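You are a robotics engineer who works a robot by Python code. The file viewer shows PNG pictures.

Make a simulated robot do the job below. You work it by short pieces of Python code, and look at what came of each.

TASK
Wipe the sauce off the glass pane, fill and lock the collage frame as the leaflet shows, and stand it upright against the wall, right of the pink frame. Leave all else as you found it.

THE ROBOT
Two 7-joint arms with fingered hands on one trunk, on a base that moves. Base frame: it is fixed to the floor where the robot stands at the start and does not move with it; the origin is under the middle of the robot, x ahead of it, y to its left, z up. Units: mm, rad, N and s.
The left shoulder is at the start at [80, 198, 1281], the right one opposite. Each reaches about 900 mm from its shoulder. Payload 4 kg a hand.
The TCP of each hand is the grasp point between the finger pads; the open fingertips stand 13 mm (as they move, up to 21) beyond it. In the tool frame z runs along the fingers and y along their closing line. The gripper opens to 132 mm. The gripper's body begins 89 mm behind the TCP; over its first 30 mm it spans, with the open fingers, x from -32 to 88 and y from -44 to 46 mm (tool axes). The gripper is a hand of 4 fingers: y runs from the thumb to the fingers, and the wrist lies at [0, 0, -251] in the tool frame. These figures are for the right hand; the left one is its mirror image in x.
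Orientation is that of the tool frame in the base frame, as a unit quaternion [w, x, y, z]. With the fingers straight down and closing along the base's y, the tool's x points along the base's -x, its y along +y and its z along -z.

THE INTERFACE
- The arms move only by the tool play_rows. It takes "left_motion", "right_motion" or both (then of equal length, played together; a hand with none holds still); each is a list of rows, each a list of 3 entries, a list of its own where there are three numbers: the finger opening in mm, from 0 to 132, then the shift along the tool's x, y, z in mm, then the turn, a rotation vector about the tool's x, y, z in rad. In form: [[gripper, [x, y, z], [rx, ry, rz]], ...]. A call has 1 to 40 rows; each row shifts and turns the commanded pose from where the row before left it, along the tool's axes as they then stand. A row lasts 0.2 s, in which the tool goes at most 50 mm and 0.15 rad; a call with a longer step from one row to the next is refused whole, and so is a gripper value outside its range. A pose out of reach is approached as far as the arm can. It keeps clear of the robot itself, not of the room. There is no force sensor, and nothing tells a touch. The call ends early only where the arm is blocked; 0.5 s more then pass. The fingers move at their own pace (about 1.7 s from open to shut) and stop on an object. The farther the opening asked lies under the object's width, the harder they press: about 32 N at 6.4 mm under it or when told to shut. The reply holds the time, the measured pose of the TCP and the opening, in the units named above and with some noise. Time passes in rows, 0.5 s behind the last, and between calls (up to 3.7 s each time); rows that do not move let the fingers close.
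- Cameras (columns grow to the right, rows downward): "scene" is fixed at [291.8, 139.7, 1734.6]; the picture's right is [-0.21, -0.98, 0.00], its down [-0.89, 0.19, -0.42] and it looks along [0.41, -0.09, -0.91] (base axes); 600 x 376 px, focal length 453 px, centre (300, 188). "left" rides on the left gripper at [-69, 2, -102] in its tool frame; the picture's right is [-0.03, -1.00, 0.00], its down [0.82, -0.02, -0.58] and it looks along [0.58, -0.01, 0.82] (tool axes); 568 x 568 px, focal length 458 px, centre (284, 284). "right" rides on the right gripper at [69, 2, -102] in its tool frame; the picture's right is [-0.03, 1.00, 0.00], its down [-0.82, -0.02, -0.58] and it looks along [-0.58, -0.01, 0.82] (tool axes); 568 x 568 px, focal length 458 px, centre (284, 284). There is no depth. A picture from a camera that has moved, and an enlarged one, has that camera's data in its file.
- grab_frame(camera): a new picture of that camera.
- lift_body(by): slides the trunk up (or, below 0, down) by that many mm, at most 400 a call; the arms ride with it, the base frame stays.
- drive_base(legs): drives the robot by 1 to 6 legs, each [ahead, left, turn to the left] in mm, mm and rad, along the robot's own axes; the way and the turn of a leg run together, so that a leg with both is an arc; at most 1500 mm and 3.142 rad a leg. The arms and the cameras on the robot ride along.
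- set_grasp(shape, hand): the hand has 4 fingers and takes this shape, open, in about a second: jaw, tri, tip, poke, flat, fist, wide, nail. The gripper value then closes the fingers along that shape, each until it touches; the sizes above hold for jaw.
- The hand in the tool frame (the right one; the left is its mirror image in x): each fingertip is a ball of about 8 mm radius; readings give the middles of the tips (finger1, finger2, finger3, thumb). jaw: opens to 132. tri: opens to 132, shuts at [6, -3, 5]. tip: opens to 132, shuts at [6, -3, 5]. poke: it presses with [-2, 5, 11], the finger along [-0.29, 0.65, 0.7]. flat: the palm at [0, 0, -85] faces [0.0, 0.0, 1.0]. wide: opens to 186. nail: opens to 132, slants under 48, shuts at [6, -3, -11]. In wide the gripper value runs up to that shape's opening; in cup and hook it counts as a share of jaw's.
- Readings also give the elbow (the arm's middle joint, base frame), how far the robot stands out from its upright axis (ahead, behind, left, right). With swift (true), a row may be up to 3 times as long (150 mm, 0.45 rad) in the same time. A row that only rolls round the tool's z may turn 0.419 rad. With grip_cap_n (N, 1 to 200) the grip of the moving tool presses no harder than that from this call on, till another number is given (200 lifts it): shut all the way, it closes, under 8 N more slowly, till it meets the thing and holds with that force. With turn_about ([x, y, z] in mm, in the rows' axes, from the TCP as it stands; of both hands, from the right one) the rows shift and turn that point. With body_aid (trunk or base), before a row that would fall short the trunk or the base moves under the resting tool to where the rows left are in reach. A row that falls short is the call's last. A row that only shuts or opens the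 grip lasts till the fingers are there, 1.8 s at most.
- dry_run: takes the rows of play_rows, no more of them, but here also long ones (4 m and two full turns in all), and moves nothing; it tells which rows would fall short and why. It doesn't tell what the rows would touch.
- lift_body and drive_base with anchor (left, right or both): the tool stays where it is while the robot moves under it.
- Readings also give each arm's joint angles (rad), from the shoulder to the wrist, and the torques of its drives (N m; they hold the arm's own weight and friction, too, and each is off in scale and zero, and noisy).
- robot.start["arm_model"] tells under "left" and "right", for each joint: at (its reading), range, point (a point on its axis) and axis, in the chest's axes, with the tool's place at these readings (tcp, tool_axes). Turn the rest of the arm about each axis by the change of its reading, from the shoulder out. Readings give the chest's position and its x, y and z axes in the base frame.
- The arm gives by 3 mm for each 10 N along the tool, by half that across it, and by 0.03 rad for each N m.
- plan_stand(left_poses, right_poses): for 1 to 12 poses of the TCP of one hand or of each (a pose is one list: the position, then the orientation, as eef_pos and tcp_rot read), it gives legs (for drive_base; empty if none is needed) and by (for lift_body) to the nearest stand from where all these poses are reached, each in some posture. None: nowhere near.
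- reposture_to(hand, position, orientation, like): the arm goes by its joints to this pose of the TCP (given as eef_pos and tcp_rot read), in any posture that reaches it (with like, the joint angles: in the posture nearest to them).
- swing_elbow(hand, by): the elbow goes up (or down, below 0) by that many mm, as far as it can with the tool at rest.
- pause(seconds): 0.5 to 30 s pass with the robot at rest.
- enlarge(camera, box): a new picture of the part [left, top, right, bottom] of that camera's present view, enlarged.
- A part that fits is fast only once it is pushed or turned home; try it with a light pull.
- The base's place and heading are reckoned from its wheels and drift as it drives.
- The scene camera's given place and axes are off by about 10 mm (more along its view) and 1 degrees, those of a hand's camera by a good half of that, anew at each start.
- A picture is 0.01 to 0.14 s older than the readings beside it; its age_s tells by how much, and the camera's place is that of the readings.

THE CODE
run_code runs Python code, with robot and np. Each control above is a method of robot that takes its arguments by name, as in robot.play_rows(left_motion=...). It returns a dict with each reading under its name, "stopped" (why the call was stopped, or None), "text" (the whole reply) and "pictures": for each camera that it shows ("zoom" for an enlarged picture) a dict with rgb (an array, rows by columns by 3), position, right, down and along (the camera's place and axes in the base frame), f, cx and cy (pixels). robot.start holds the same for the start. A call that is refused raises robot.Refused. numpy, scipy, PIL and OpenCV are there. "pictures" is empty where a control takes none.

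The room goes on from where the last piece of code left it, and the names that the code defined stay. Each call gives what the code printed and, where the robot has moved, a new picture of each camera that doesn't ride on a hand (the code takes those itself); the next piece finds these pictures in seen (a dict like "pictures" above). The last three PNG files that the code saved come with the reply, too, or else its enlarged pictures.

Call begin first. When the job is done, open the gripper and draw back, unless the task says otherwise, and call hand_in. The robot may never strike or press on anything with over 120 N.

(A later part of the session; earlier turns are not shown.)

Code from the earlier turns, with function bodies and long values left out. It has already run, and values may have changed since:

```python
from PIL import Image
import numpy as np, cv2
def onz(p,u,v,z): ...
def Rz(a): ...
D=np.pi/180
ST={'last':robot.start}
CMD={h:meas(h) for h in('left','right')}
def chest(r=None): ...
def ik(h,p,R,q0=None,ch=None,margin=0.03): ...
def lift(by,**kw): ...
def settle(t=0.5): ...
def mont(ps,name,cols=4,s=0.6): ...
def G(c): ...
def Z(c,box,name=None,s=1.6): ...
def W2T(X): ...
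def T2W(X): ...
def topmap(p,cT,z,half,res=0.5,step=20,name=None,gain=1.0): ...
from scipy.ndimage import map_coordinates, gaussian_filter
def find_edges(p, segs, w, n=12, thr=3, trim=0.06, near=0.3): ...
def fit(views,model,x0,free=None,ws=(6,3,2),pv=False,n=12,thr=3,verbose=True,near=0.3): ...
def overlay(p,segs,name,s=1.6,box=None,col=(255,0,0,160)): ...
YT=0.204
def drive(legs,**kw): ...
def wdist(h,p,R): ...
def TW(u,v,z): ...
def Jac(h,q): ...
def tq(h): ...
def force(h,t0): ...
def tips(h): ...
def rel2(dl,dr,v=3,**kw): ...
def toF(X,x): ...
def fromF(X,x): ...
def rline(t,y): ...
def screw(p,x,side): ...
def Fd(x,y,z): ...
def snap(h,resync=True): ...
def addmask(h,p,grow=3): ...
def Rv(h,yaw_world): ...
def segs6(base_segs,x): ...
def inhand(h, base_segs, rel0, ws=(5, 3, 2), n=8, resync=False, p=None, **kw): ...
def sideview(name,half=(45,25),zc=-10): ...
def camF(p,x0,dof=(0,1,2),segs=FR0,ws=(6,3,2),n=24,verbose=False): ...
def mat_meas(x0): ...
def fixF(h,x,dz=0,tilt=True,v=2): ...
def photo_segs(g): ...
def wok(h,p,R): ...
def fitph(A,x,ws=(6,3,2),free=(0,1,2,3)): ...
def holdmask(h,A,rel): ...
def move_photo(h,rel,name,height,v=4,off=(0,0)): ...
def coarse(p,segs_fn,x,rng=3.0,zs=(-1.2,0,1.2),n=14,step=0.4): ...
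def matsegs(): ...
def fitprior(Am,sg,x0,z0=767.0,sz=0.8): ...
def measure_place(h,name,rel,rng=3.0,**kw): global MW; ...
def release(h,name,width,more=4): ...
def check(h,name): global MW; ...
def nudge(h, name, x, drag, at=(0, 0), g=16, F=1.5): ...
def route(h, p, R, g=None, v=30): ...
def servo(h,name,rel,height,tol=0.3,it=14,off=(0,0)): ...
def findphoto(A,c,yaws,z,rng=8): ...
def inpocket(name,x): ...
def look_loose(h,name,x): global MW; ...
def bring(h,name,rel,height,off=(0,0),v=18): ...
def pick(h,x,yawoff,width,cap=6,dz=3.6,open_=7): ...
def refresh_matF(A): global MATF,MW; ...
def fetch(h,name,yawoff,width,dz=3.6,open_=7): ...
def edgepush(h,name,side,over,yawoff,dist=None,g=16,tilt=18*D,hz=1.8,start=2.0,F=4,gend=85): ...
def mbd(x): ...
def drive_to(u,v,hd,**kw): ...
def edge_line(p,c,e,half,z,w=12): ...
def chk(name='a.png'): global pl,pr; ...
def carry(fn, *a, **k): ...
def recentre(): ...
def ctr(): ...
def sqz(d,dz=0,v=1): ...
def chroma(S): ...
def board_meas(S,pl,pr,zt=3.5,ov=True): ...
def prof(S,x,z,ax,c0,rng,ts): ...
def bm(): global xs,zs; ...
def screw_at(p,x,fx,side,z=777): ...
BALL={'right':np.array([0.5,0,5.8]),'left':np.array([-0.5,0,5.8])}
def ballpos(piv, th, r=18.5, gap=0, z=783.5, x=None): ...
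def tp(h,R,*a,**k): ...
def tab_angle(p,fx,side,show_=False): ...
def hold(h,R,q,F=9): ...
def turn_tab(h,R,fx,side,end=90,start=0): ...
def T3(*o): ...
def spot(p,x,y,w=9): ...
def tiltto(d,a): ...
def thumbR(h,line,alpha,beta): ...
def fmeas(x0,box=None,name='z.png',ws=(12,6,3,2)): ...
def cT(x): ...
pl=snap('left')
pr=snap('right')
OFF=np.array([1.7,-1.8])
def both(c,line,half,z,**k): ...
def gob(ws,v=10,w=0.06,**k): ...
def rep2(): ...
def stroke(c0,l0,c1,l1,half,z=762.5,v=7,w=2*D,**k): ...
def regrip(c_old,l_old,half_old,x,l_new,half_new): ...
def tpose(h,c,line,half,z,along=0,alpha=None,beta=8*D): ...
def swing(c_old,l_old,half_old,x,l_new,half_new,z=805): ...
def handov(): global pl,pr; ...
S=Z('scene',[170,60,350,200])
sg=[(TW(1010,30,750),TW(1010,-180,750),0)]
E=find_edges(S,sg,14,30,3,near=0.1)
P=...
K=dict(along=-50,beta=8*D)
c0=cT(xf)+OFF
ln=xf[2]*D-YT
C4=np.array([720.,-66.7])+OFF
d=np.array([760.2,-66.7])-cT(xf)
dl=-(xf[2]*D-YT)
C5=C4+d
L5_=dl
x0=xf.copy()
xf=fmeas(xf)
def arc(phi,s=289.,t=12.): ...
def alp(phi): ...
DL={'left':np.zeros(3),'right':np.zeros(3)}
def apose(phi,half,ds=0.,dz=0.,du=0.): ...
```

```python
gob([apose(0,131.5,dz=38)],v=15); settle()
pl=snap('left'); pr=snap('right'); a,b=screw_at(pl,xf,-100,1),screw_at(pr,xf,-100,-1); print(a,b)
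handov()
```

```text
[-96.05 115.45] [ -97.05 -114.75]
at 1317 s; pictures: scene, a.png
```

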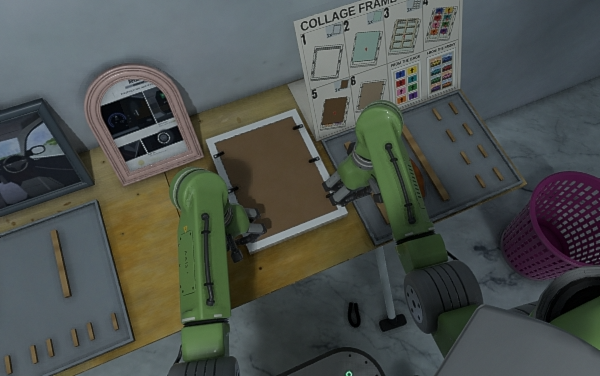

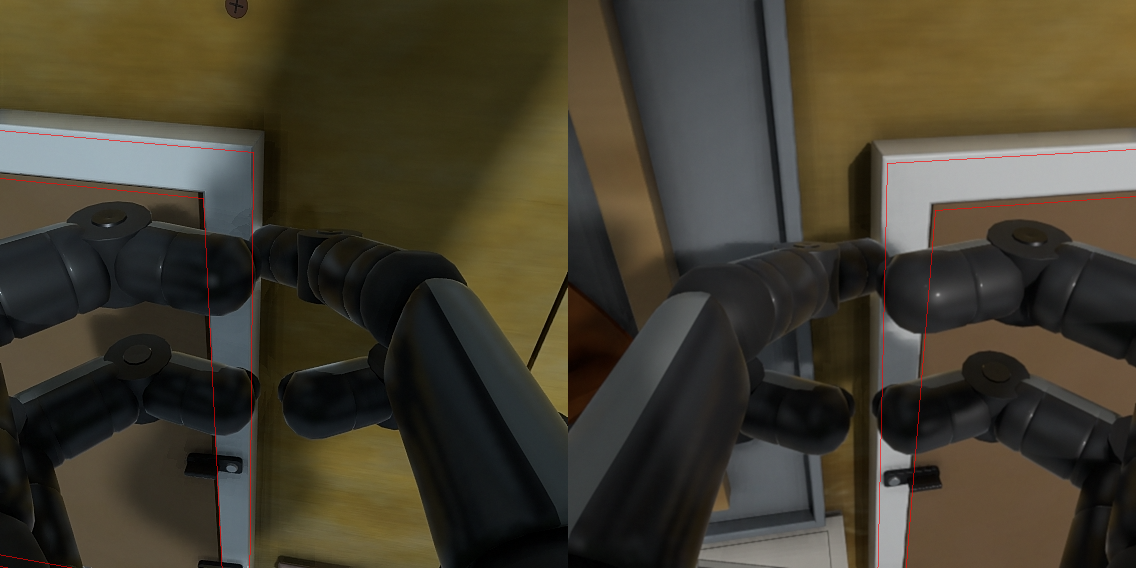

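```python
for p,s,pts in((pl,1,[(203,190),(253,143)]),(pr,-1,[(363,203),(316,155)])):
    print([toF(onz(p,*q,773.4),xf)[:2].round(1) for q in pts])
    m=lambda x:[(fromF([-137.96,s*100,773.4],x),fromF([-137.96,s*60,773.4],x),0),(fromF([-95,s*103,773.4],x),fromF([-10,s*103,773.4],x),0),(fromF([-137,s*103,773.4],x),fromF([-128,s*103,773.4],x),0)]
print(W2T(pl['tool'][0]-CMD['left'][0]),W2T(pr['tool'][0]-CMD['right'][0]))
```

```text
[array([-139.4,  100.9]), array([-156.2,  117.7])]
[array([-139.2, -106.7]), array([-156. , -122.9])]
[0. 0. 0.] [0. 0. 0.]
at 1317 s; pictures: none, as the robot has not moved
```

```python
OFF=np.array([-1.3,-2.7])
PHI=[8,16,25,35,45,55,65,73,80,86,90,94,98]
def sweep(p0,p1,half,step=1.25,**k):
    n=int(np.ceil(abs(p1-p0)/step)); return gob([apose(p0+(p1-p0)*i/n,half,**k) for i in range(1,n+1)],v=50,w=0.15,tol=24)
gob([apose(5,131.5)],v=8); TB={}; p0=5
for ph in PHI:
    sweep(p0,ph,131.5,step=2); settle(0.5); TB[ph]=(tq('left'),tq('right'),tips('left')[3],tips('right')[3]); p0=ph
    print(ph,arc(ph).round(1),TB[ph][2].round(1),TB[ph][3].round(1))
pl=snap('left',False); pr=snap('right',False); mont([pl,pr],'a.png',2,1.0); Z('scene',[150,0,370,200],'z.png');
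```

```text
8 [626.7 802.1] [626.3  63.3 800.9] [ 626.8 -196.3  803.3]
16 [636.7 841.2] [637.8  61.7 842.1] [ 637.2 -198.9  842.9]
25 [654.3 883. ] [654.8  61.1 882.8] [ 657.5 -197.6  885.1]
35 [681.3 925.6] [680.7  60.6 923.1] [ 683.2 -199.   928.3]
45 [715.3 962.8] [716.3  62.  962.3] [ 715.2 -198.3  964.1]
55 [755.2 993.6] [756.   63.1 990.7] [ 757.3 -198.1  995.9]
65 [ 799.9 1017. ] [ 801.8   62.  1014.2] [ 800.6 -196.7 1019. ]
73 [ 838.1 1029.9] [ 839.8   62.6 1029.3] [ 839.9 -197.5 1030.7]
80 [ 872.8 1036.7] [ 873.5   62.6 1035.2] [ 874.6 -195.8 1036.5]
86 [ 903.  1039.1] [ 903.3   62.  1038.5] [ 905.2 -197.5 1039.6]
90 [ 923.2 1039. ] [ 925.3   63.  1037.6] [ 924.2 -195.7 1037.8]
94 [ 943.4 1039.1] [ 944.7   65.3 1037. ] [ 944.9 -196.8 1038.9]
98 [ 963.5 1037.8] [ 965.3   63.4 1033.7] [ 966.5 -196.  1036.2]
at 1341 s; pictures: scene, a.png, z.png
```

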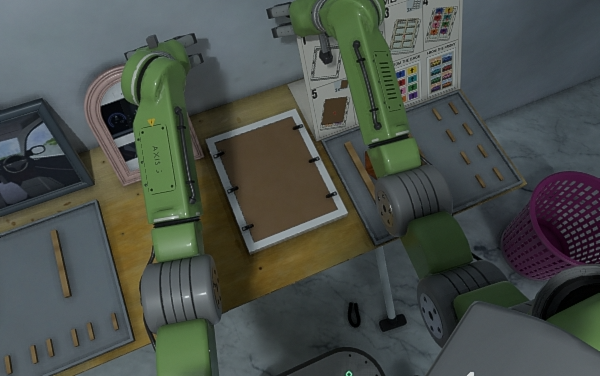

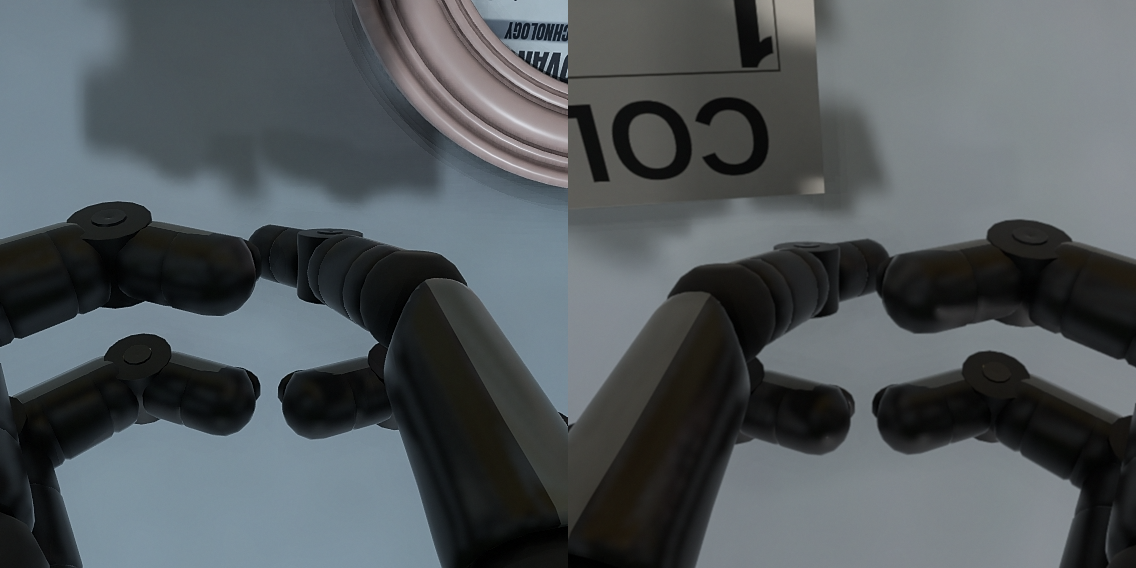

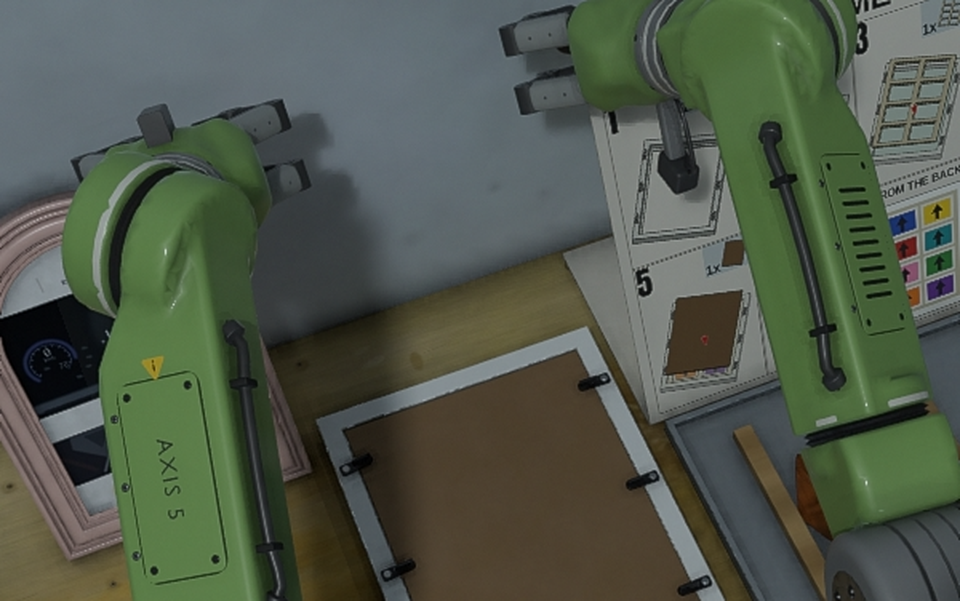

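```python
for ph in(101,103):
    sweep(p0,ph,131.5,step=1); settle(0.5); TB[ph]=(tq('left'),tq('right'),tips('left')[3],tips('right')[3]); p0=ph
tl0,tr0=TB[103][:2]; rep2()
act={'left':1,'right':1}; WALL={}
for i in range(16):
    rel2((1.5*act['left'],0,0),(1.5*act['right'],0,0),v=1.5)
    for h,t0 in(('left',tl0),('right',tr0)):
        f=force(h,t0)
        if act[h]: print(h[0],round(W2T(CMD[h][0]+CMD[h][1]@BALL[h])[0],1),f.round(1),tips(h)[3][0].round(1),end=' | ')
        if act[h] and f[0]<-4: act[h]=0; WALL[h]=(W2T(CMD[h][0]+CMD[h][1]@BALL[h])[0],f[0],tips(h)[3][0])
    print()
    if not any(act.values()): break
print(WALL); mont([G('left'),G('right')],'a.png',2,1.0)
gob([apose(101,131.5)],v=4)
```

```text
F [0. 0. 0.] [0. 0. 0.] balls [ 991.4   63.3 1032. ] [ 990.6 -195.8 1034. ] thumb [-0.5, 0.4, 6.5] [-0.1, 1.3, 4.4]
l 990.0 [-1.9 -0.   0.6] 992.0 | r 990.0 [-1.8 -0.4  0.3] 992.2 | 
l 991.5 [-0.4 -0.1  0. ] 993.5 | r 991.5 [-0.4 -0.6  0. ] 992.5 | 
l 993.0 [-7.6  1.4  1.4] 994.0 | r 993.0 [-3.7 -0.6  0.6] 993.0 | 
r 994.5 [ 1.4 -0.5 -0.4] 996.1 | 
r 996.0 [-5.4  0.   0.7] 996.6 | 
{'left': (np.float64(992.9705045341263), np.float64(-7.59018325744052), np.float64(993.9705622280248)), 'right': (np.float64(995.9705045341263), np.float64(-5.393028598496579), np.float64(996.6490715446937))}
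at 1350 s; pictures: scene, a.png
```

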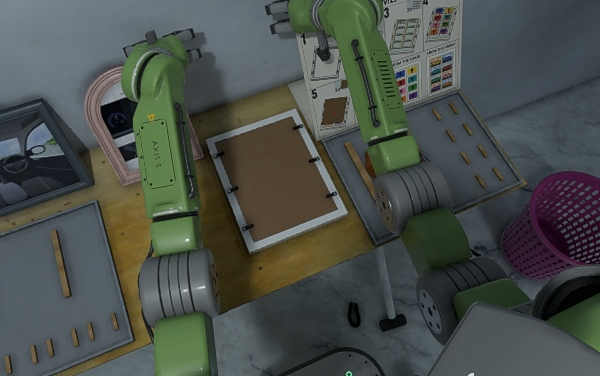

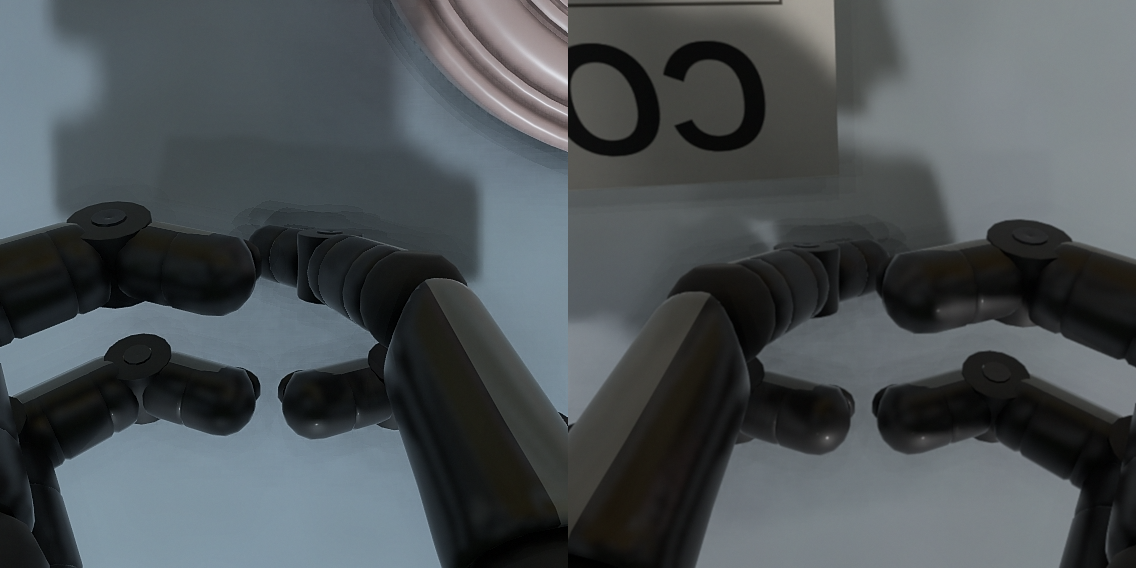

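```python
def avg(n=4):
    T={h:[] for h in CMD}; B={h:[] for h in CMD}
    for i in range(n):
        settle(0.5)
        for h in CMD: T[h].append(tq(h)); B[h].append(tips(h)[3])
    return {h:(np.mean(T[h],0),np.mean(B[h],0),np.std(T[h],0)) for h in CMD}
def favg(h,t,t0):
    J=Jac(h,ST['last'][h+'_joint angles'])[:3]; return W2T(chest()[1]@(-np.linalg.lstsq(J.T,t-t0,rcond=None)[0]))
sweep(101,103,131.5,step=0.5); A0=avg(); print({h:A0[h][2].round(2) for h in A0})
act={'left':1,'right':1}; WALL={}
for i in range(8):
    rel2((2.5*act['left'],0,0),(2.5*act['right'],0,0),v=1.5); A=avg(3)
    for h in('left','right'):
        f=favg(h,A[h][0],A0[h][0]); c=W2T(CMD[h][0]+CMD[h][1]@BALL[h])[0]
        print(h[0],round(c,1),f.round(1),A[h][1][0].round(1),end=' | ')
        if act[h] and f[0]<-7: act[h]=0; WALL[h]=(c,f[0],A[h][1][0])
    print()
    if not any(act.values()): break
print(WALL); mont([G('left'),G('right')],'a.png',2,1.0)
gob([apose(101,131.5)],v=4)
```

```text
{'left': array([0.13, 0.14, 0.09, 0.17, 0.01, 0.02, 0.02]), 'right': array([0.2 , 0.1 , 0.09, 0.19, 0.02, 0.01, 0.  ])}
l 991.0 [ 0.4 -0.2 -0.1] 992.2 | r 991.0 [ 0.2 -0.1 -0.2] 993.0 | 
l 993.5 [-1.3  0.   0.2] 994.1 | r 993.5 [-1.1 -0.  -0.1] 993.9 | 
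l 996.0 [-0.6  0.  -0. ] 996.9 | r 996.0 [-0.3 -0.1 -0.2] 997.2 | 
l 998.5 [-2.   0.2  0.1] 999.5 | r 998.5 [-1.3  0.1 -0.1] 998.6 | 
l 1001.0 [-1.8  0.1  0. ] 1003.1 | r 1001.0 [-2.9  0.5 -0.5] 1000.9 | 
l 1003.5 [-4.7  0.3  0.1] 1004.7 | r 1003.5 [-9.1 -0.8 -0.9] 1001.9 | 
l 1006.0 [-8.9  0.2  0.5] 1003.3 | r 1003.5 [-6.6  1.2  0.2] 1002.8 | 
{'right': (np.float64(1003.4705045341257), np.float64(-9.119182468104807), np.float64(1001.8886764210598)), 'left': (np.float64(1005.9705045341257), np.float64(-8.856395566431233), np.float64(1003.3354688127596))}
at 1371 s; pictures: scene, a.png
```

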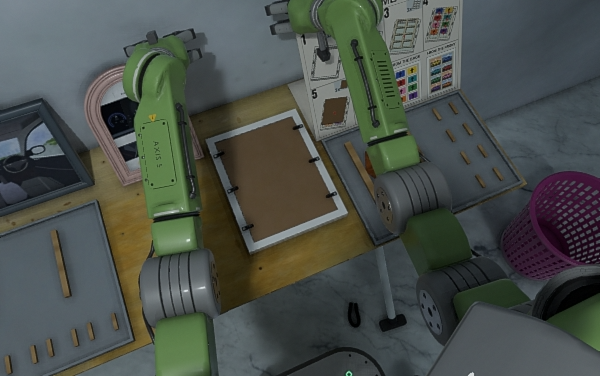

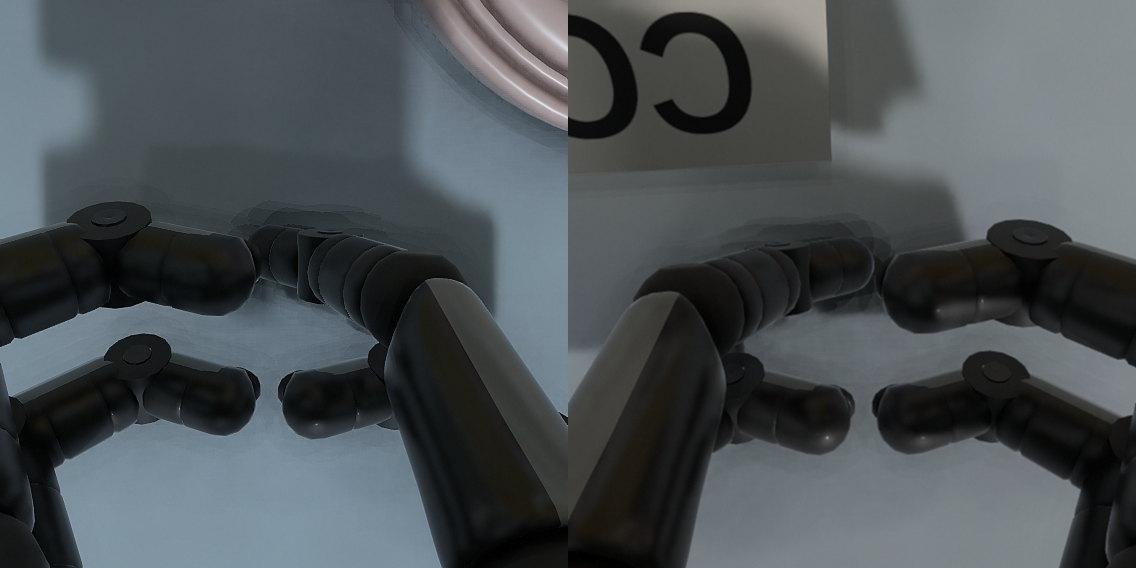

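```python
sweep(101,5,131.5,step=3); gob([apose(0,131.5,dz=15)],v=6)
DL={'left':np.array([0,0,1.2]),'right':np.array([0,0,-0.8])}
gob([apose(0,131.5,dz=4)],v=5); A0=avg(2); tl0,tr0=A0['left'][0],A0['right'][0]
gob([apose(0,131.5,dz=0.5)],v=2); settle(0.5); rep2()
gob([apose(0,122,dz=0.5)],v=1.5,tol=22); settle(1.0); rep2()
gob([apose(0,115,dz=0.5)],v=1,tol=22); settle(2.0); rep2()
a=[G('left'),G('right')]
sweep(0,1.8,115,step=0.3); settle(1.0); rep2()
mont(a+[G('left'),G('right')],'a.png',2,0.9)
```

```text
F [ 1.09  0.2  -0.87] [-0.32  0.1   0.43] balls [621.7  62.6 765.3] [ 620.8 -197.7  762.1] thumb [0.3, 0.3, 5.1] [0.7, -0.4, 4.7]
F [-1.89  7.77  2.31] [ 0.9  -9.76 -0.3 ] balls [620.2  57.9 763.8] [ 621.1 -193.3  762.5] thumb [-0.5, -1.4, 5.9] [-0.3, -2.1, 5.6]
F [ 1.15 25.04  0.34] [ -0.44 -25.27   0.3 ] balls [621.4  58.6 764.2] [ 620.6 -192.2  761.8] thumb [0.2, -3.2, 5.7] [0.2, -2.1, 5.6]
F [ 2.06 22.96 -3.07] [  0.09 -24.22  -4.16] balls [620.7  57.5 771.5] [ 620.3 -192.3  767.4] thumb [-0.2, -2.3, 5.6] [0.4, -3.1, 7.2]
at 1391 s; pictures: scene, a.png
```

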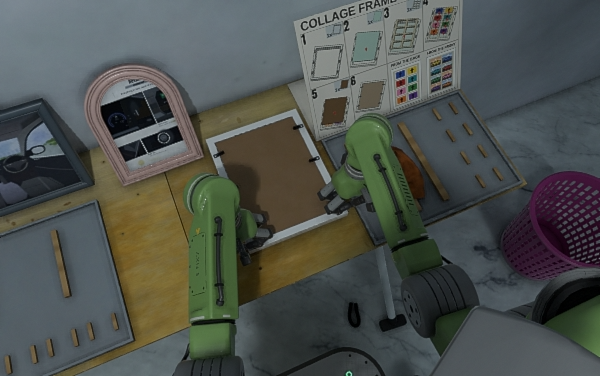

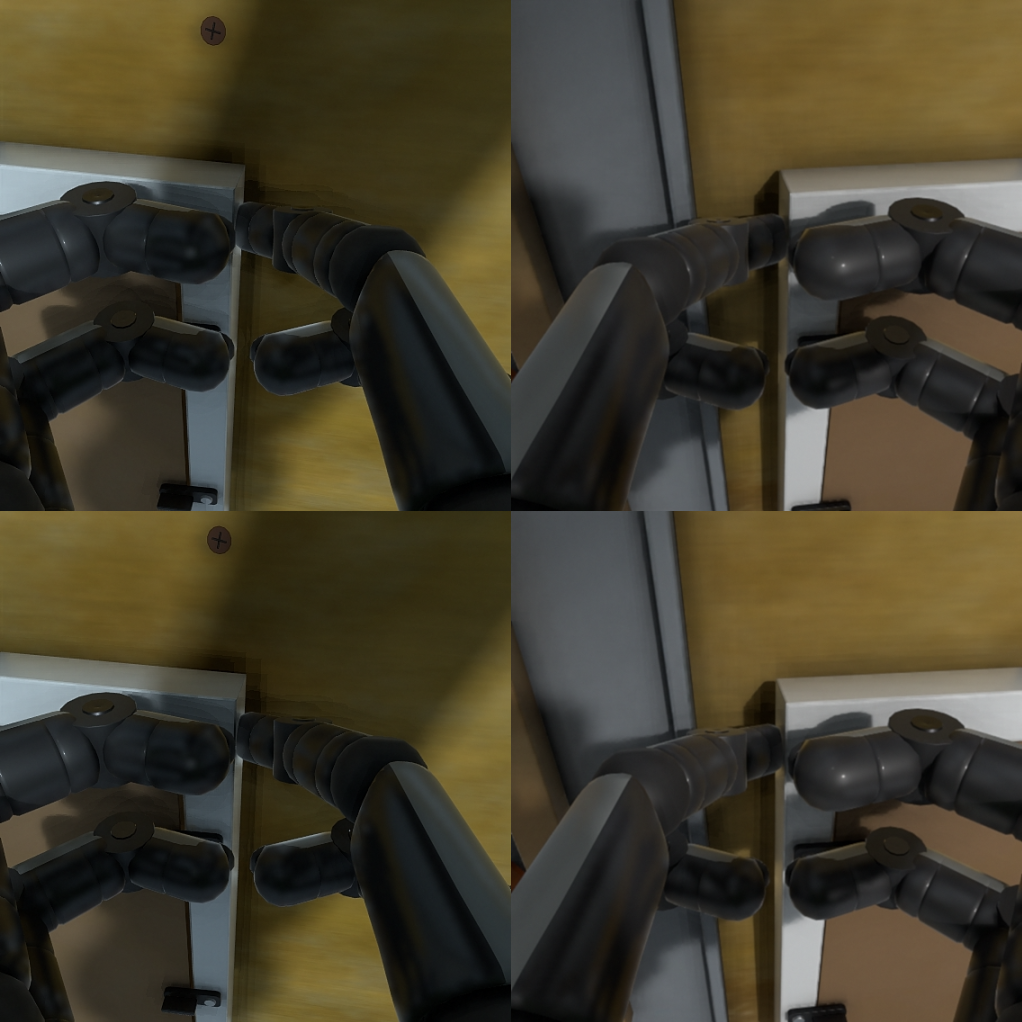

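```python
def toprow():
    o=[]
    for h,x in(('left',200),('right',400)):
        im=gaussian_filter(np.asarray(G(h)['rgb']).astype(float)[:,x-12:x+12].mean(1),(1,0)); s=(im[:,2]-im[:,0])/(im.sum(1)+10); d=np.diff(s)[100:230]; i=np.argmax(d); y=d[i-1:i+2]
        o.append(round(100+i+0.5*(y[0]-y[2])/(y[0]-2*y[1]+y[2]),1))
    return o
print(toprow()); settle(10); print(toprow()); rep2()
for hf in(118,120.5):
    gob([apose(1.8,hf)],v=1,tol=22); settle(3); print(hf,toprow()); rep2()
gob([apose(1.8,115)],v=1,tol=22); settle(2); print(toprow()); rep2()
```

```text
[np.float64(173.0), np.float64(179.8)]
[np.float64(173.8), np.float64(180.1)]
F [ 0.85 23.9  -2.39] [ -0.55 -24.07  -2.59] balls [620.6  57.8 771.3] [ 620.3 -192.2  767.5] thumb [-0.2, -2.3, 5.6] [0.4, -3.1, 7.2]
118 [np.float64(173.8), np.float64(180.5)]
F [ 0.55 19.4  -1.5 ] [ -1.05 -20.87  -4.23] balls [620.   57.3 771.9] [ 620.5 -191.8  768.2] thumb [-0.5, -0.5, 5.6] [-0.5, -0.6, 6.4]
120.5 [np.float64(175.8), np.float64(182.2)]
F [ 0.52 17.08 -1.3 ] [ -1.19 -17.48  -3.27] balls [622.2  56.2 773.5] [ 622.1 -192.5  769.8] thumb [0.1, 0.5, 4.6] [0.7, 0.4, 4.7]
[np.float64(175.1), np.float64(180.0)]
F [-0.16 24.6  -1.79] [  0.61 -24.65  -4.26] balls [621.6  58.  772. ] [ 621.9 -192.1  768.7] thumb [-0.5, -1.9, 5.6] [0.3, -1.8, 6.1]
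at 1413 s; pictures: scene
```

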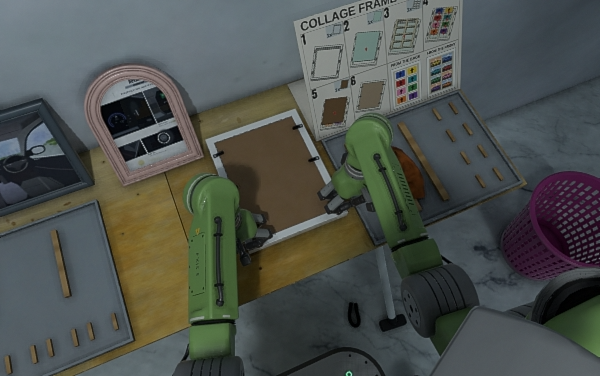

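```python
def repb(ph):
    A=avg(2); f=[favg(h,A[h][0],TB[ph][i]) for i,h in enumerate(('left','right'))]; e=np.array([-np.cos(ph*D),0,np.sin(ph*D)])
    print(ph,'F',f[0].round(1),f[1].round(1),'axial %.1f'%((f[0]+f[1])@e),'dball',(A['left'][1]-TB[ph][2]).round(1),(A['right'][1]-TB[ph][3]).round(1),'thumb y',ST['last']['left_fingertips'][3][1],ST['last']['right_fingertips'][3][1]); return f
p0=1.8; ims=[]
for ph in(8,16,25,35):
    sweep(p0,ph,116,step=1.0); p0=ph; f=repb(ph); assert min(f[0][1],-f[1][1])>14
    if ph in(16,35): ims+=[G('left'),G('right')]
mont(ims,'a.png',2,0.9); Z('scene',[170,70,390,270],'z.png');
```

```text
8 F [ 0.7 21.8 -1.7] [ -0.  -22.4  -4.5] axial -1.5 dball [-2.2 -6.   1.9] [-0.1  2.9 -3.1] thumb y -1.7 -2.6
16 F [-2.5 23.8 -1.1] [  2.8 -23.9  -4.9] axial -2.0 dball [-1.9 -4.1 -0.2] [-0.7  7.6 -3.8] thumb y -0.6 -3.2
25 F [-0.7 24.  -0.9] [  1.1 -24.7  -5.3] axial -3.0 dball [-2.  -3.4  0.7] [-4.3  5.8 -4.1] thumb y -0.8 -0.9
35 F [-0.1 23.5 -1.7] [  1.2 -23.2  -4.9] axial -4.7 dball [ 1.3 -3.8  1.8] [-2.   7.6 -6. ] thumb y -1.9 -2.0
at 1426 s; pictures: scene, a.png, z.png
```

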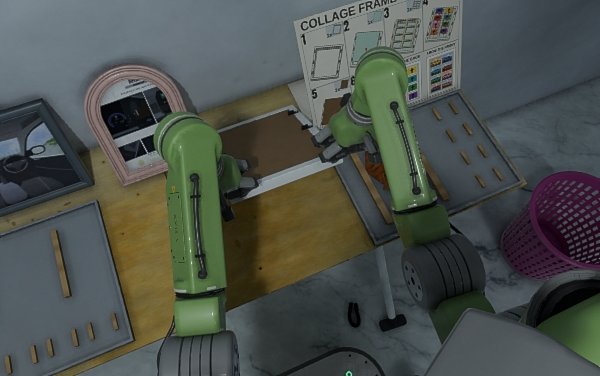

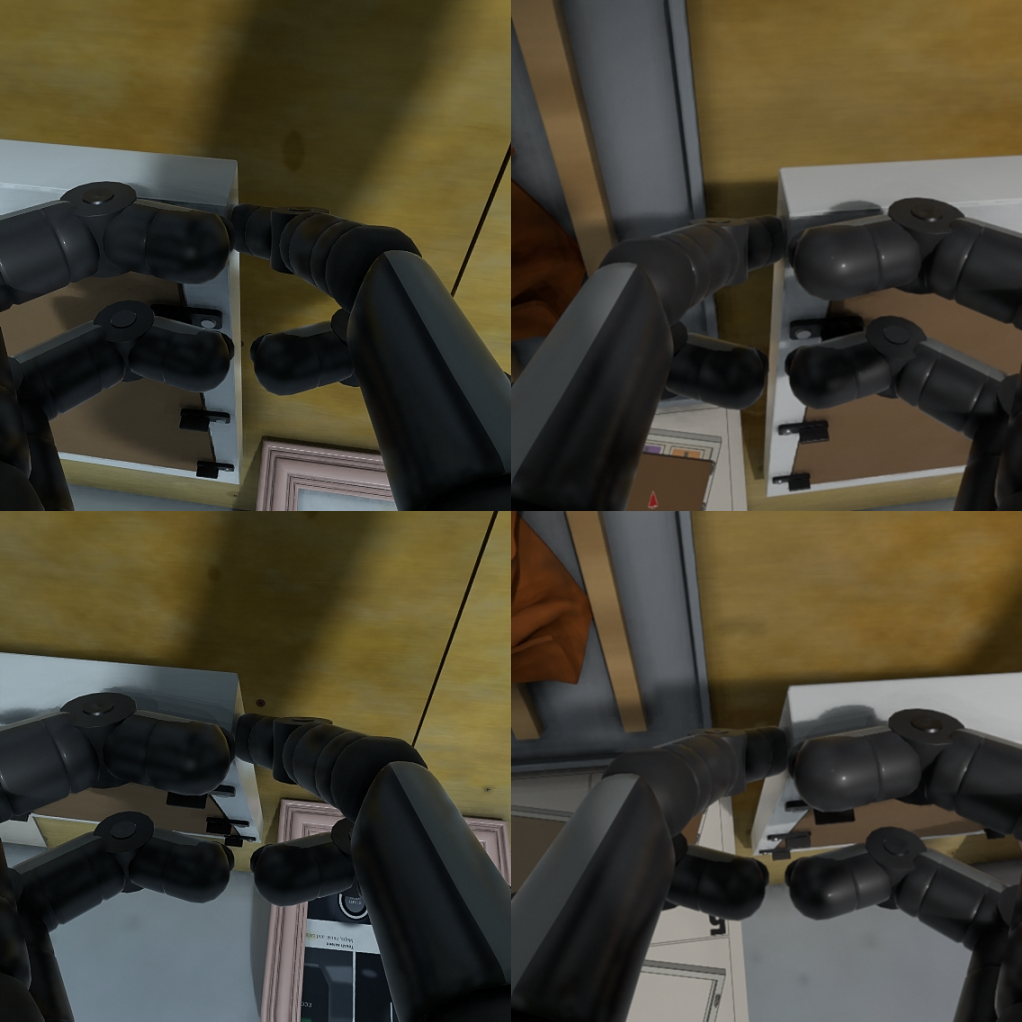

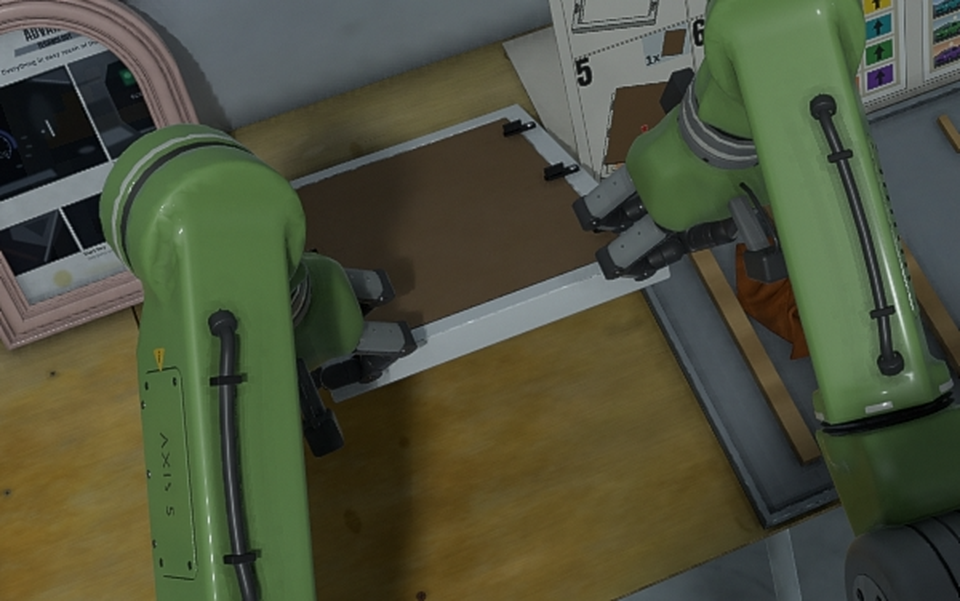

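```python
def fpts(phi,b,s0=289.,t0=12.):
    f=phi*D; es=T2W(np.array([-np.cos(f),0,np.sin(f)])); et=T2W(np.array([np.sin(f),0,np.cos(f)])); return lambda s,t,y: b+es*(s-s0)+et*(t-t0)+T2W(np.array([0,y,0.]))
def hov(phi,name='a.png'):
    ims=[]
    for h,sg in(('left',-1),('right',1)):
        p=snap(h,False); P,R=p['tool']; tip=np.array(ST['last'][h+'_fingertips'][3]); b=P+R@np.array([BALL[h][0],min(0,tip[1])*0.8,5.8]); Q=fpts(phi,b); y0=sg*5.5; y1=sg*80
        segs=[(Q(309.6,t,y0),Q(309.6,t,y1),0) for t in(0,23.4)]+[(Q(309.6,0,y0),Q(309.6,23.4,y0),0)]+[(Q(309.6,t,y0),Q(0,t,y0),0) for t in(0,23.4)]+[(Q(0,t,y0),Q(0,t,y1),0) for t in(0,23.4)]
        ims.append(np.asarray(overlay(p,segs,None,1.3)))
    Image.fromarray(np.hstack(ims)).save(name)
hov(35)
```

```text
at 1426 s; pictures: a.png
```

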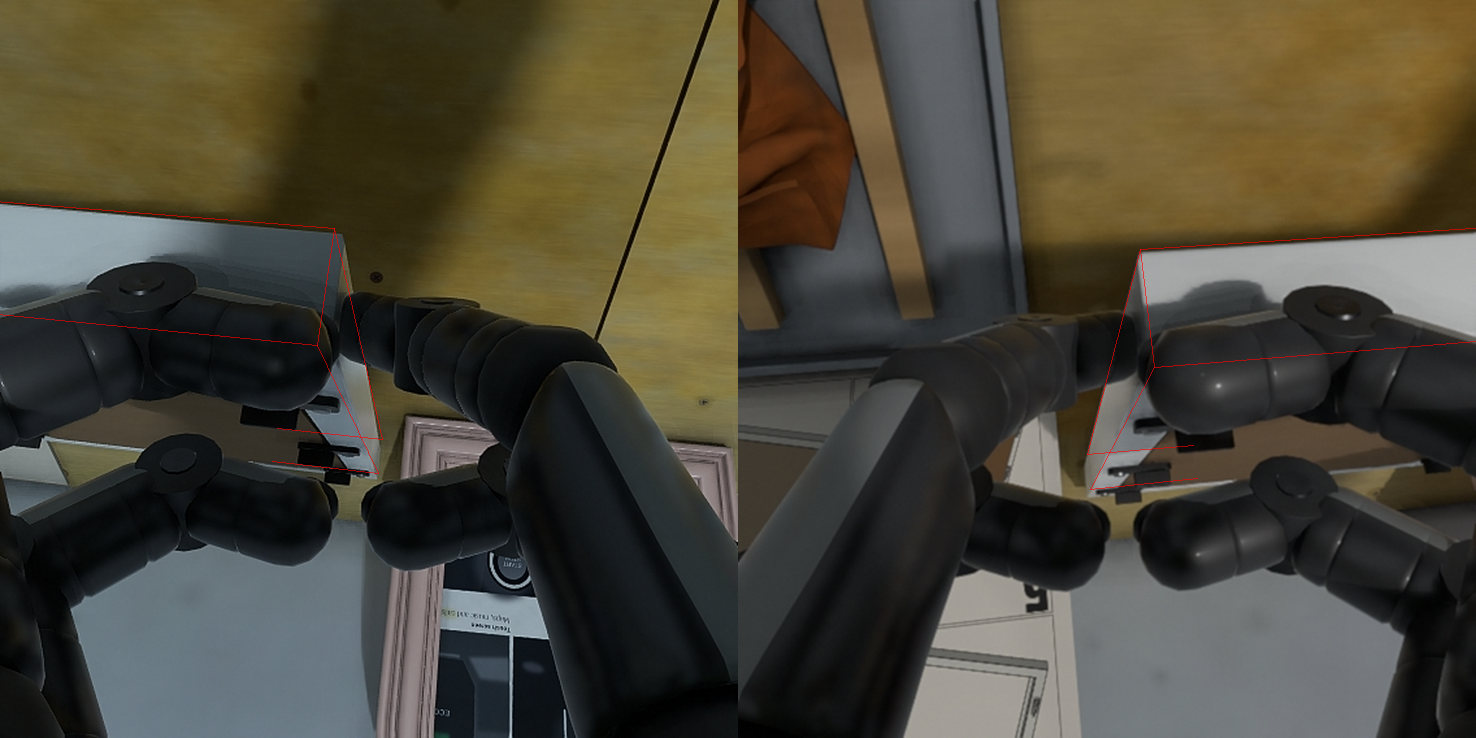

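```python
for ph in(45,55,65,73):
    sweep(p0,ph,116,step=1.0); p0=ph; f=repb(ph); assert min(f[0][1],-f[1][1])>14
hov(73); S=Z('scene',[170,20,390,220],'z.png');
```

```text
45 F [-1.2 22.6 -2.2] [  3.7 -22.8  -4.8] axial -6.7 dball [-0.2 -4.1  1.3] [ 1.2  6.2 -3.2] thumb y -0.9 -2.0
55 F [-0.6 23.  -2. ] [ -1.  -23.5  -2.2] axial -2.6 dball [ 0.8 -5.8  2. ] [-0.1  6.2 -6. ] thumb y -1.5 -1.7
65 F [-1.5 18.4 -2.4] [ -1.6 -19.8   0.2] axial -0.7 dball [-0.8 -6.2  2. ] [ 2.1  2.3 -5.4] thumb y -1.8 -4.4
73 F [-3.5 16.  -0.5] [ -0.3 -14.1  -0.5] axial 0.1 dball [-0.8 -6.9  0.2] [ 0.9  3.1 -3.5] thumb y 0.4 -11.2
at 1440 s; pictures: scene, a.png, z.png
```

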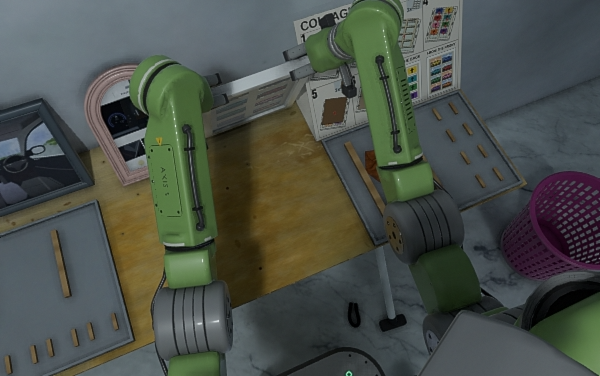

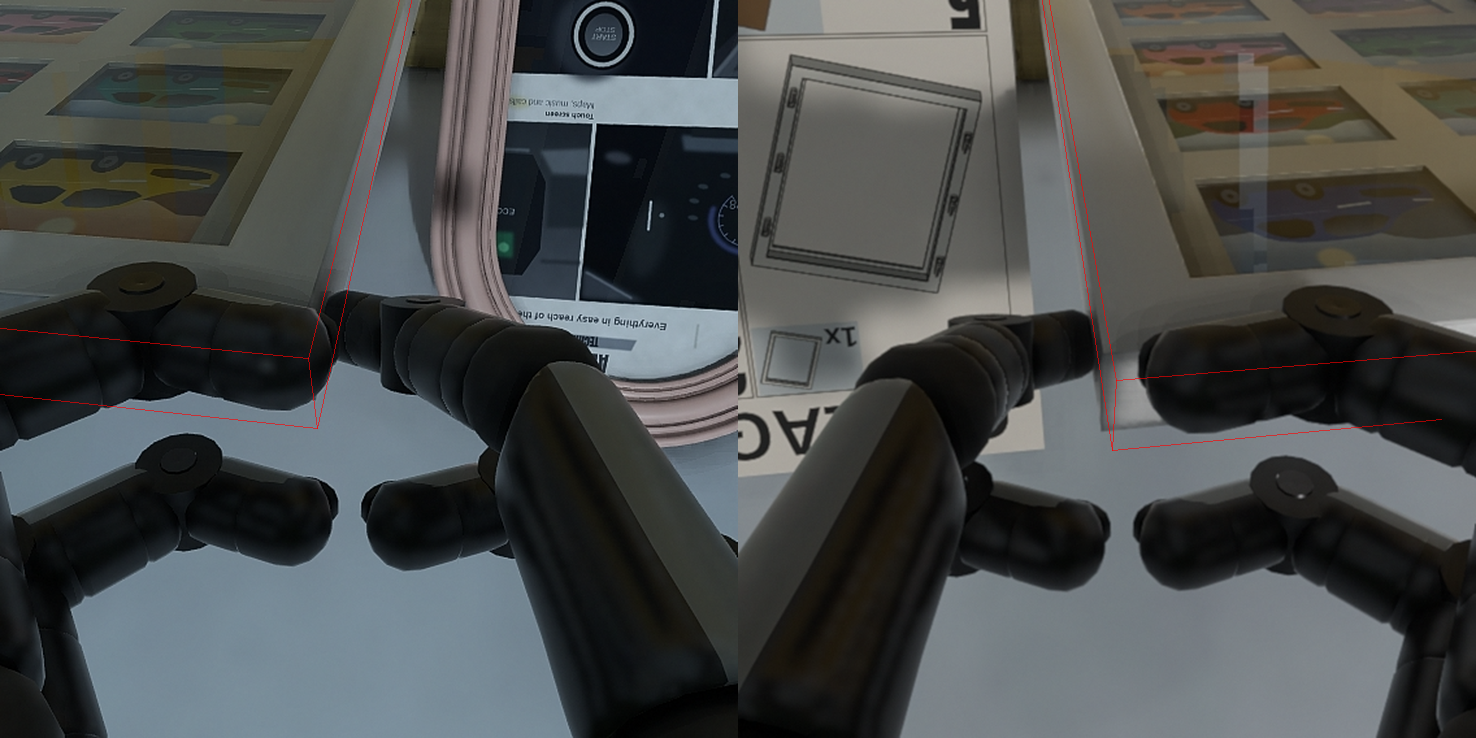

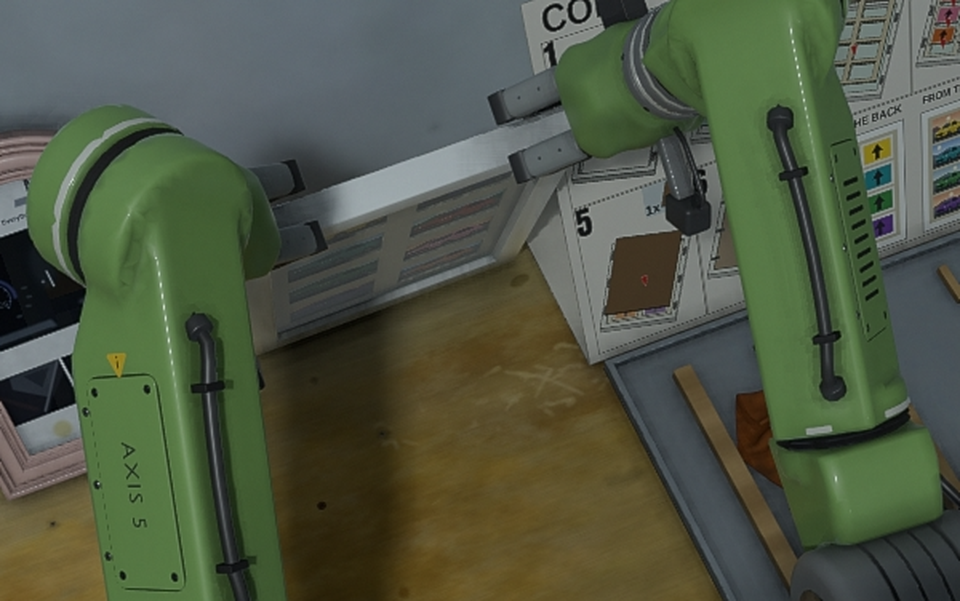

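```python
def FP(x):
    # x: u of front-bottom edge, v centre, yaw deg, phi deg, z of that edge
    f=x[3]*D; Ry_=Rz(YT+x[2]*D); es=Ry_@np.array([-np.cos(f),0,np.sin(f)]); et=Ry_@np.array([np.sin(f),0,np.cos(f)]); ey=Ry_@np.array([0,1.,0])
    z=750+(max(0,-23.4*np.cos(f))); o=TW(x[0],x[1],z+x[4])
    Q=lambda s,t,y:o+es*s+et*t+ey*y
    Q.inv=lambda P:np.array([(P-o)@es,(P-o)@et,(P-o)@ey]); return Q
def mst(x):
    Q=FP(x); return [(Q(309.6,t,-70),Q(309.6,t,70),0) for t in(0,23.4)]+[(Q(0,0,-115),Q(0,0,100),0),(Q(10,0,-119.85),Q(270,0,-119.85),0)]
xs_=np.array([912.5,-66,0,73,0.])
xs_=fit([S],mst,xs_,free=[0,1,2,3],ws=(10,6,3,2),n=20); print(xs_); overlay(S,mst(xs_),'z.png',1.8)
for h in('left','right'): print(h,FP(xs_).inv(T2W(tips(h)[3]-np.r_[OFF,0])).round(1),ST['last'][h+'_fingertips'])
```

```text
fit n 78 med|r| 0.2 inl 0.87
[934.58 -66.14   1.39  68.15   0.  ]
left [293.   18.6 125.5] [[-18.4, 10.4, -32.7], [18.0, 11.1, -32.3], [17.9, -11.4, -33.1], [-0.8, 0.4, 5.9]]
right [ 292.2   14.5 -125.4] [[17.4, 10.8, -34.1], [-18.0, 11.3, -33.1], [-18.4, -11.1, -32.7], [-0.6, -11.2, 7.8]]
at 1440 s; pictures: z.png
```

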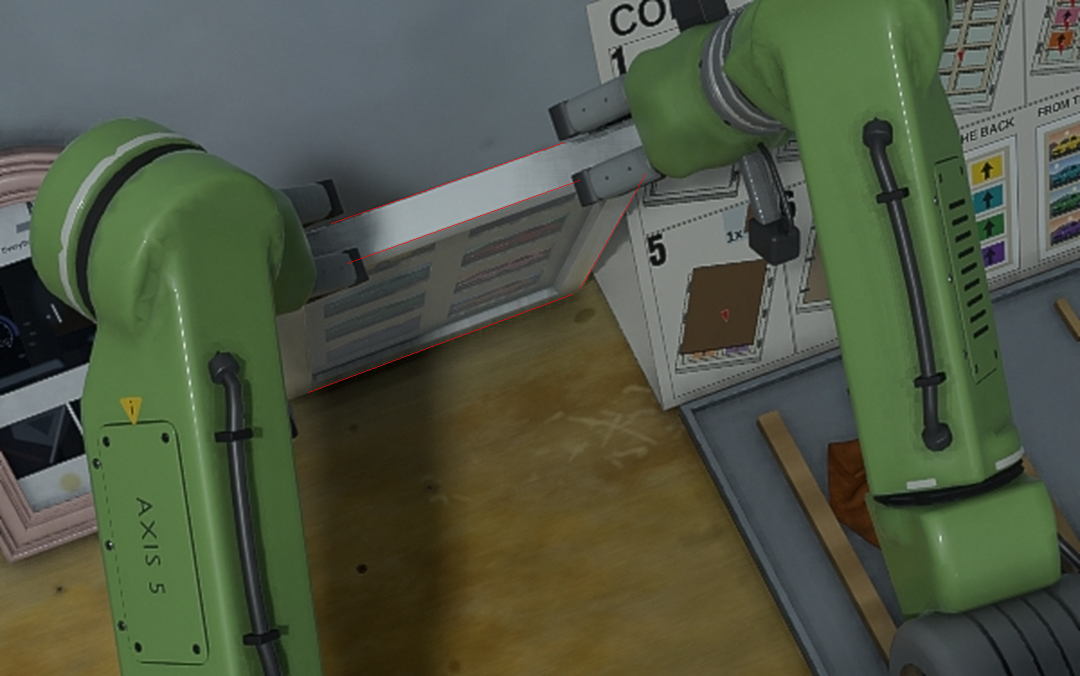

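```python
def st(ph=73):
    f=[favg(h,tq(h),TB[ph][i]) for i,h in enumerate(('left','right'))]
    print('F',f[0].round(1),f[1].round(1),'balls',tips('left')[3].round(1),tips('right')[3].round(1),'thumb',ST['last']['left_fingertips'][3],ST['last']['right_fingertips'][3]); return f
settle(0.5); st(); settle(0.5); st()
rel2((0,0,1.5),(0,2,2.5),v=1,tol=24); st(); settle(0.5); st()
print(ST['last']['text'][:1500])
```

```text
F [-1.7 13.5 -3.5] [ -2.4 -13.4   1.4] balls [ 837.8   53.2 1029.5] [ 842.2 -197.5 1027.5] thumb [0.1, 0.0, 5.2] [-0.6, -11.2, 7.8]
F [-5.3 13.2 -1.5] [ -2.  -13.3   0.8] balls [ 839.8   53.4 1028.9] [ 842.1 -196.4 1027.4] thumb [1.0, -1.1, 5.9] [-0.8, -10.3, 7.9]
F [-2.5 13.3  1.8] [ -3.9 -14.9  -1.8] balls [ 842.9   65.  1028.8] [ 839.1 -186.2 1029.9] thumb [1.2, -12.2, 8.8] [0.3, -0.3, 5.4]
F [-3.4 13.8  1.4] [ -0.5 -14.3  -3.7] balls [ 843.6   62.3 1028.6] [ 838.8 -188.3 1027.7] thumb [1.6, -9.1, 9.2] [0.2, -1.9, 5.7]
time_s: 1443.1
left_eef_pos: [808.4, 222.8, 1036.4]
left_tcp_rot: [0.03, 0.955, 0.082, 0.283]
left_opening: 0.3
left_shape: poke
left_fingertips: [[-18.4, 10.4, -32.7], [18.0, 11.1, -32.3], [17.9, -11.4, -33.1], [1.6, -9.1, 9.2]]
left_joint angles: [-0.281, 0.3, 1.201, 0.67, 0.602, -1.944, -0.7]
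left_joint torques: [-6.83, 16.44, 13.24, 6.06, 3.25, 2.62, -0.11]
left_elbow: [396.6, 249.9, 1105.5]
right_eef_pos: [856.4, -13.9, 1032.8]
right_tcp_rot: [0.268, -0.116, 0.952, 0.09]
right_opening: 0.0
right_shape: poke
right_fingertips: [[17.4, 10.8, -34.1], [-18.0, 11.3, -33.1], [-18.4, -11.1, -32.7], [0.2, -1.9, 5.7]]
right_joint angles: [0.094, 0.23, 1.208, 0.771, 0.866, -2.039, -0.958]
right_joint torques: [-8.71, 17.19, 14.79, 7.81, 3.97, 2.58, 0.01]
right_elbow: [463.9, -100.6, 1092.2]
trunk travel left (down, up): [-652.0, 188.0]
robot x, y, heading: [138.9, 52.8, 0.206]
stands out: [710.0, 275.0, 281.0, 306.0]
chest position: [143.1, 53.8, 1242.4]
chest axes: [[0.9794, 0.2021, -0.0034], [-0.2021, 0.9794, 0.0008], [0.0034, -0.0001, 1.0]]
at 1443 s; pictures: scene
```

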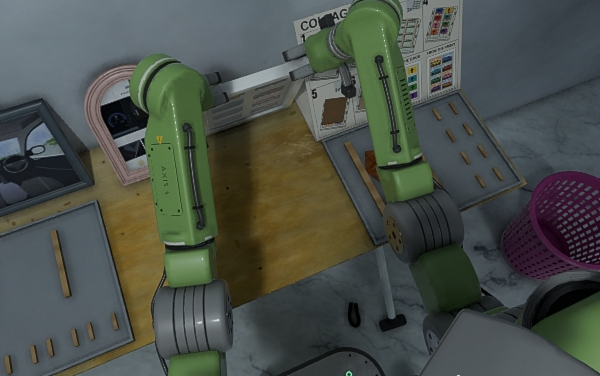

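```python
rel2((0,0,0),(0,-7,0),v=2,tol=24); st()
def sfit(x0,free=(0,1,2,3),ws=(8,5,3,2)):
    S=Z('scene',[170,0,390,200]); x=fit([S],mst,x0,free=list(free),ws=ws,n=20); overlay(S,mst(x),'z.png',1.6); print('frame',x.round(1))
    print([FP(x).inv(T2W(tips(h)[3]-np.r_[OFF,0])).round(1) for h in('left','right')]); return x
xs_=sfit(xs_)
def mkarc(x):
    xo=x.copy(); xo[:2]+=OFF; xo[2]=0; B={h:FP(xo).inv(CMD[h][0]+CMD[h][1]@BALL[h]) for h in CMD}; print('cmd s,t,y',B)
    def f(phi,alpha,ds=0.,dy=0.):
        y=xo.copy(); y[3]=phi
        if phi>90: y[0]=xo[0]+23.4-23.4*np.sin(phi*D)
        w={}
        for h in CMD:
            R=thumbR(h,0,alpha*D,8*D); s,t,yy=B[h]; w[h]=(FP(y)(s+ds,t,yy+np.sign(yy)*dy)-R@BALL[h],R,None)
        return w
    return f
AR=mkarc(xs_); ph0=xs_[3]; a0=alp(73)/D
assert 62<ph0<78 and 905<xs_[0]<942
def sw2(p0,p1,al0,al1,ds0=0,ds1=0,step=1.2):
    n=int(np.ceil(abs(p1-p0)/step)); return gob([AR(p0+(p1-p0)*i/n,al0+(al1-al0)*i/n,ds0+(ds1-ds0)*i/n) for i in range(1,n+1)],v=50,w=0.15,tol=24)
sw2(ph0,80,a0,38,0,0.5); st(86); x=xs_.copy(); x[3]=80; x=sfit(x)
sw2(80,90,38,43,0.5,-0.5); st(94); x[3]=90; x2=sfit(x); mont([G('left'),G('right')],'a.png',2,1.0)
```

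```text
F [-5.1 11.8 -1.8] [-2.4 -9.8 -0.1] balls [ 837.8   47.5 1032.4] [ 844.7 -202.3 1028.6] thumb [0.7, 4.3, 3.5] [-2.1, -11.3, 8.9]
fit n 79 med|r| 0.28 inl 0.85
frame [936.2 -68.4   1.6  68.2   0. ]
[array([297. ,  18. , 121.3]), array([ 293.5,   16.5, -128.7])]
cmd s,t,y {'left': array([298.3 ,  15.25, 118.33]), 'right': array([ 297.37,   14.88, -118.67])}
F [-2.8 12.6 -2. ] [-2.2 -9.9 -2.2] balls [ 901.7   56.3 1042.4] [ 900.9 -193.6 1041.1] thumb [-0.7, -2.9, 7.3] [0.3, -4.3, 6.7]
fit n 79 med|r| 0.14 inl 1.0
frame [935.2 -65.6   0.7  80.    0. ]
[array([293.3,  20.4, 125. ]), array([ 292.6,   16.4, -124.9])]
F [-4.   7.9 -0.7] [-3.7 -8.8 -0.9] balls [ 953.7   57.3 1045.6] [ 952.8 -193.2 1043.9] thumb [1.2, -6.3, 6.8] [-0.1, -3.4, 6.3]
fit n 78 med|r| 0.08 inl 0.99
frame [932.5 -64.4   0.7  90.7   0. ]
[array([295.6,  20.2, 124.2]), array([ 293.9,   16.5, -126.3])]
at 1452 s; pictures: scene, z.png, a.png
```

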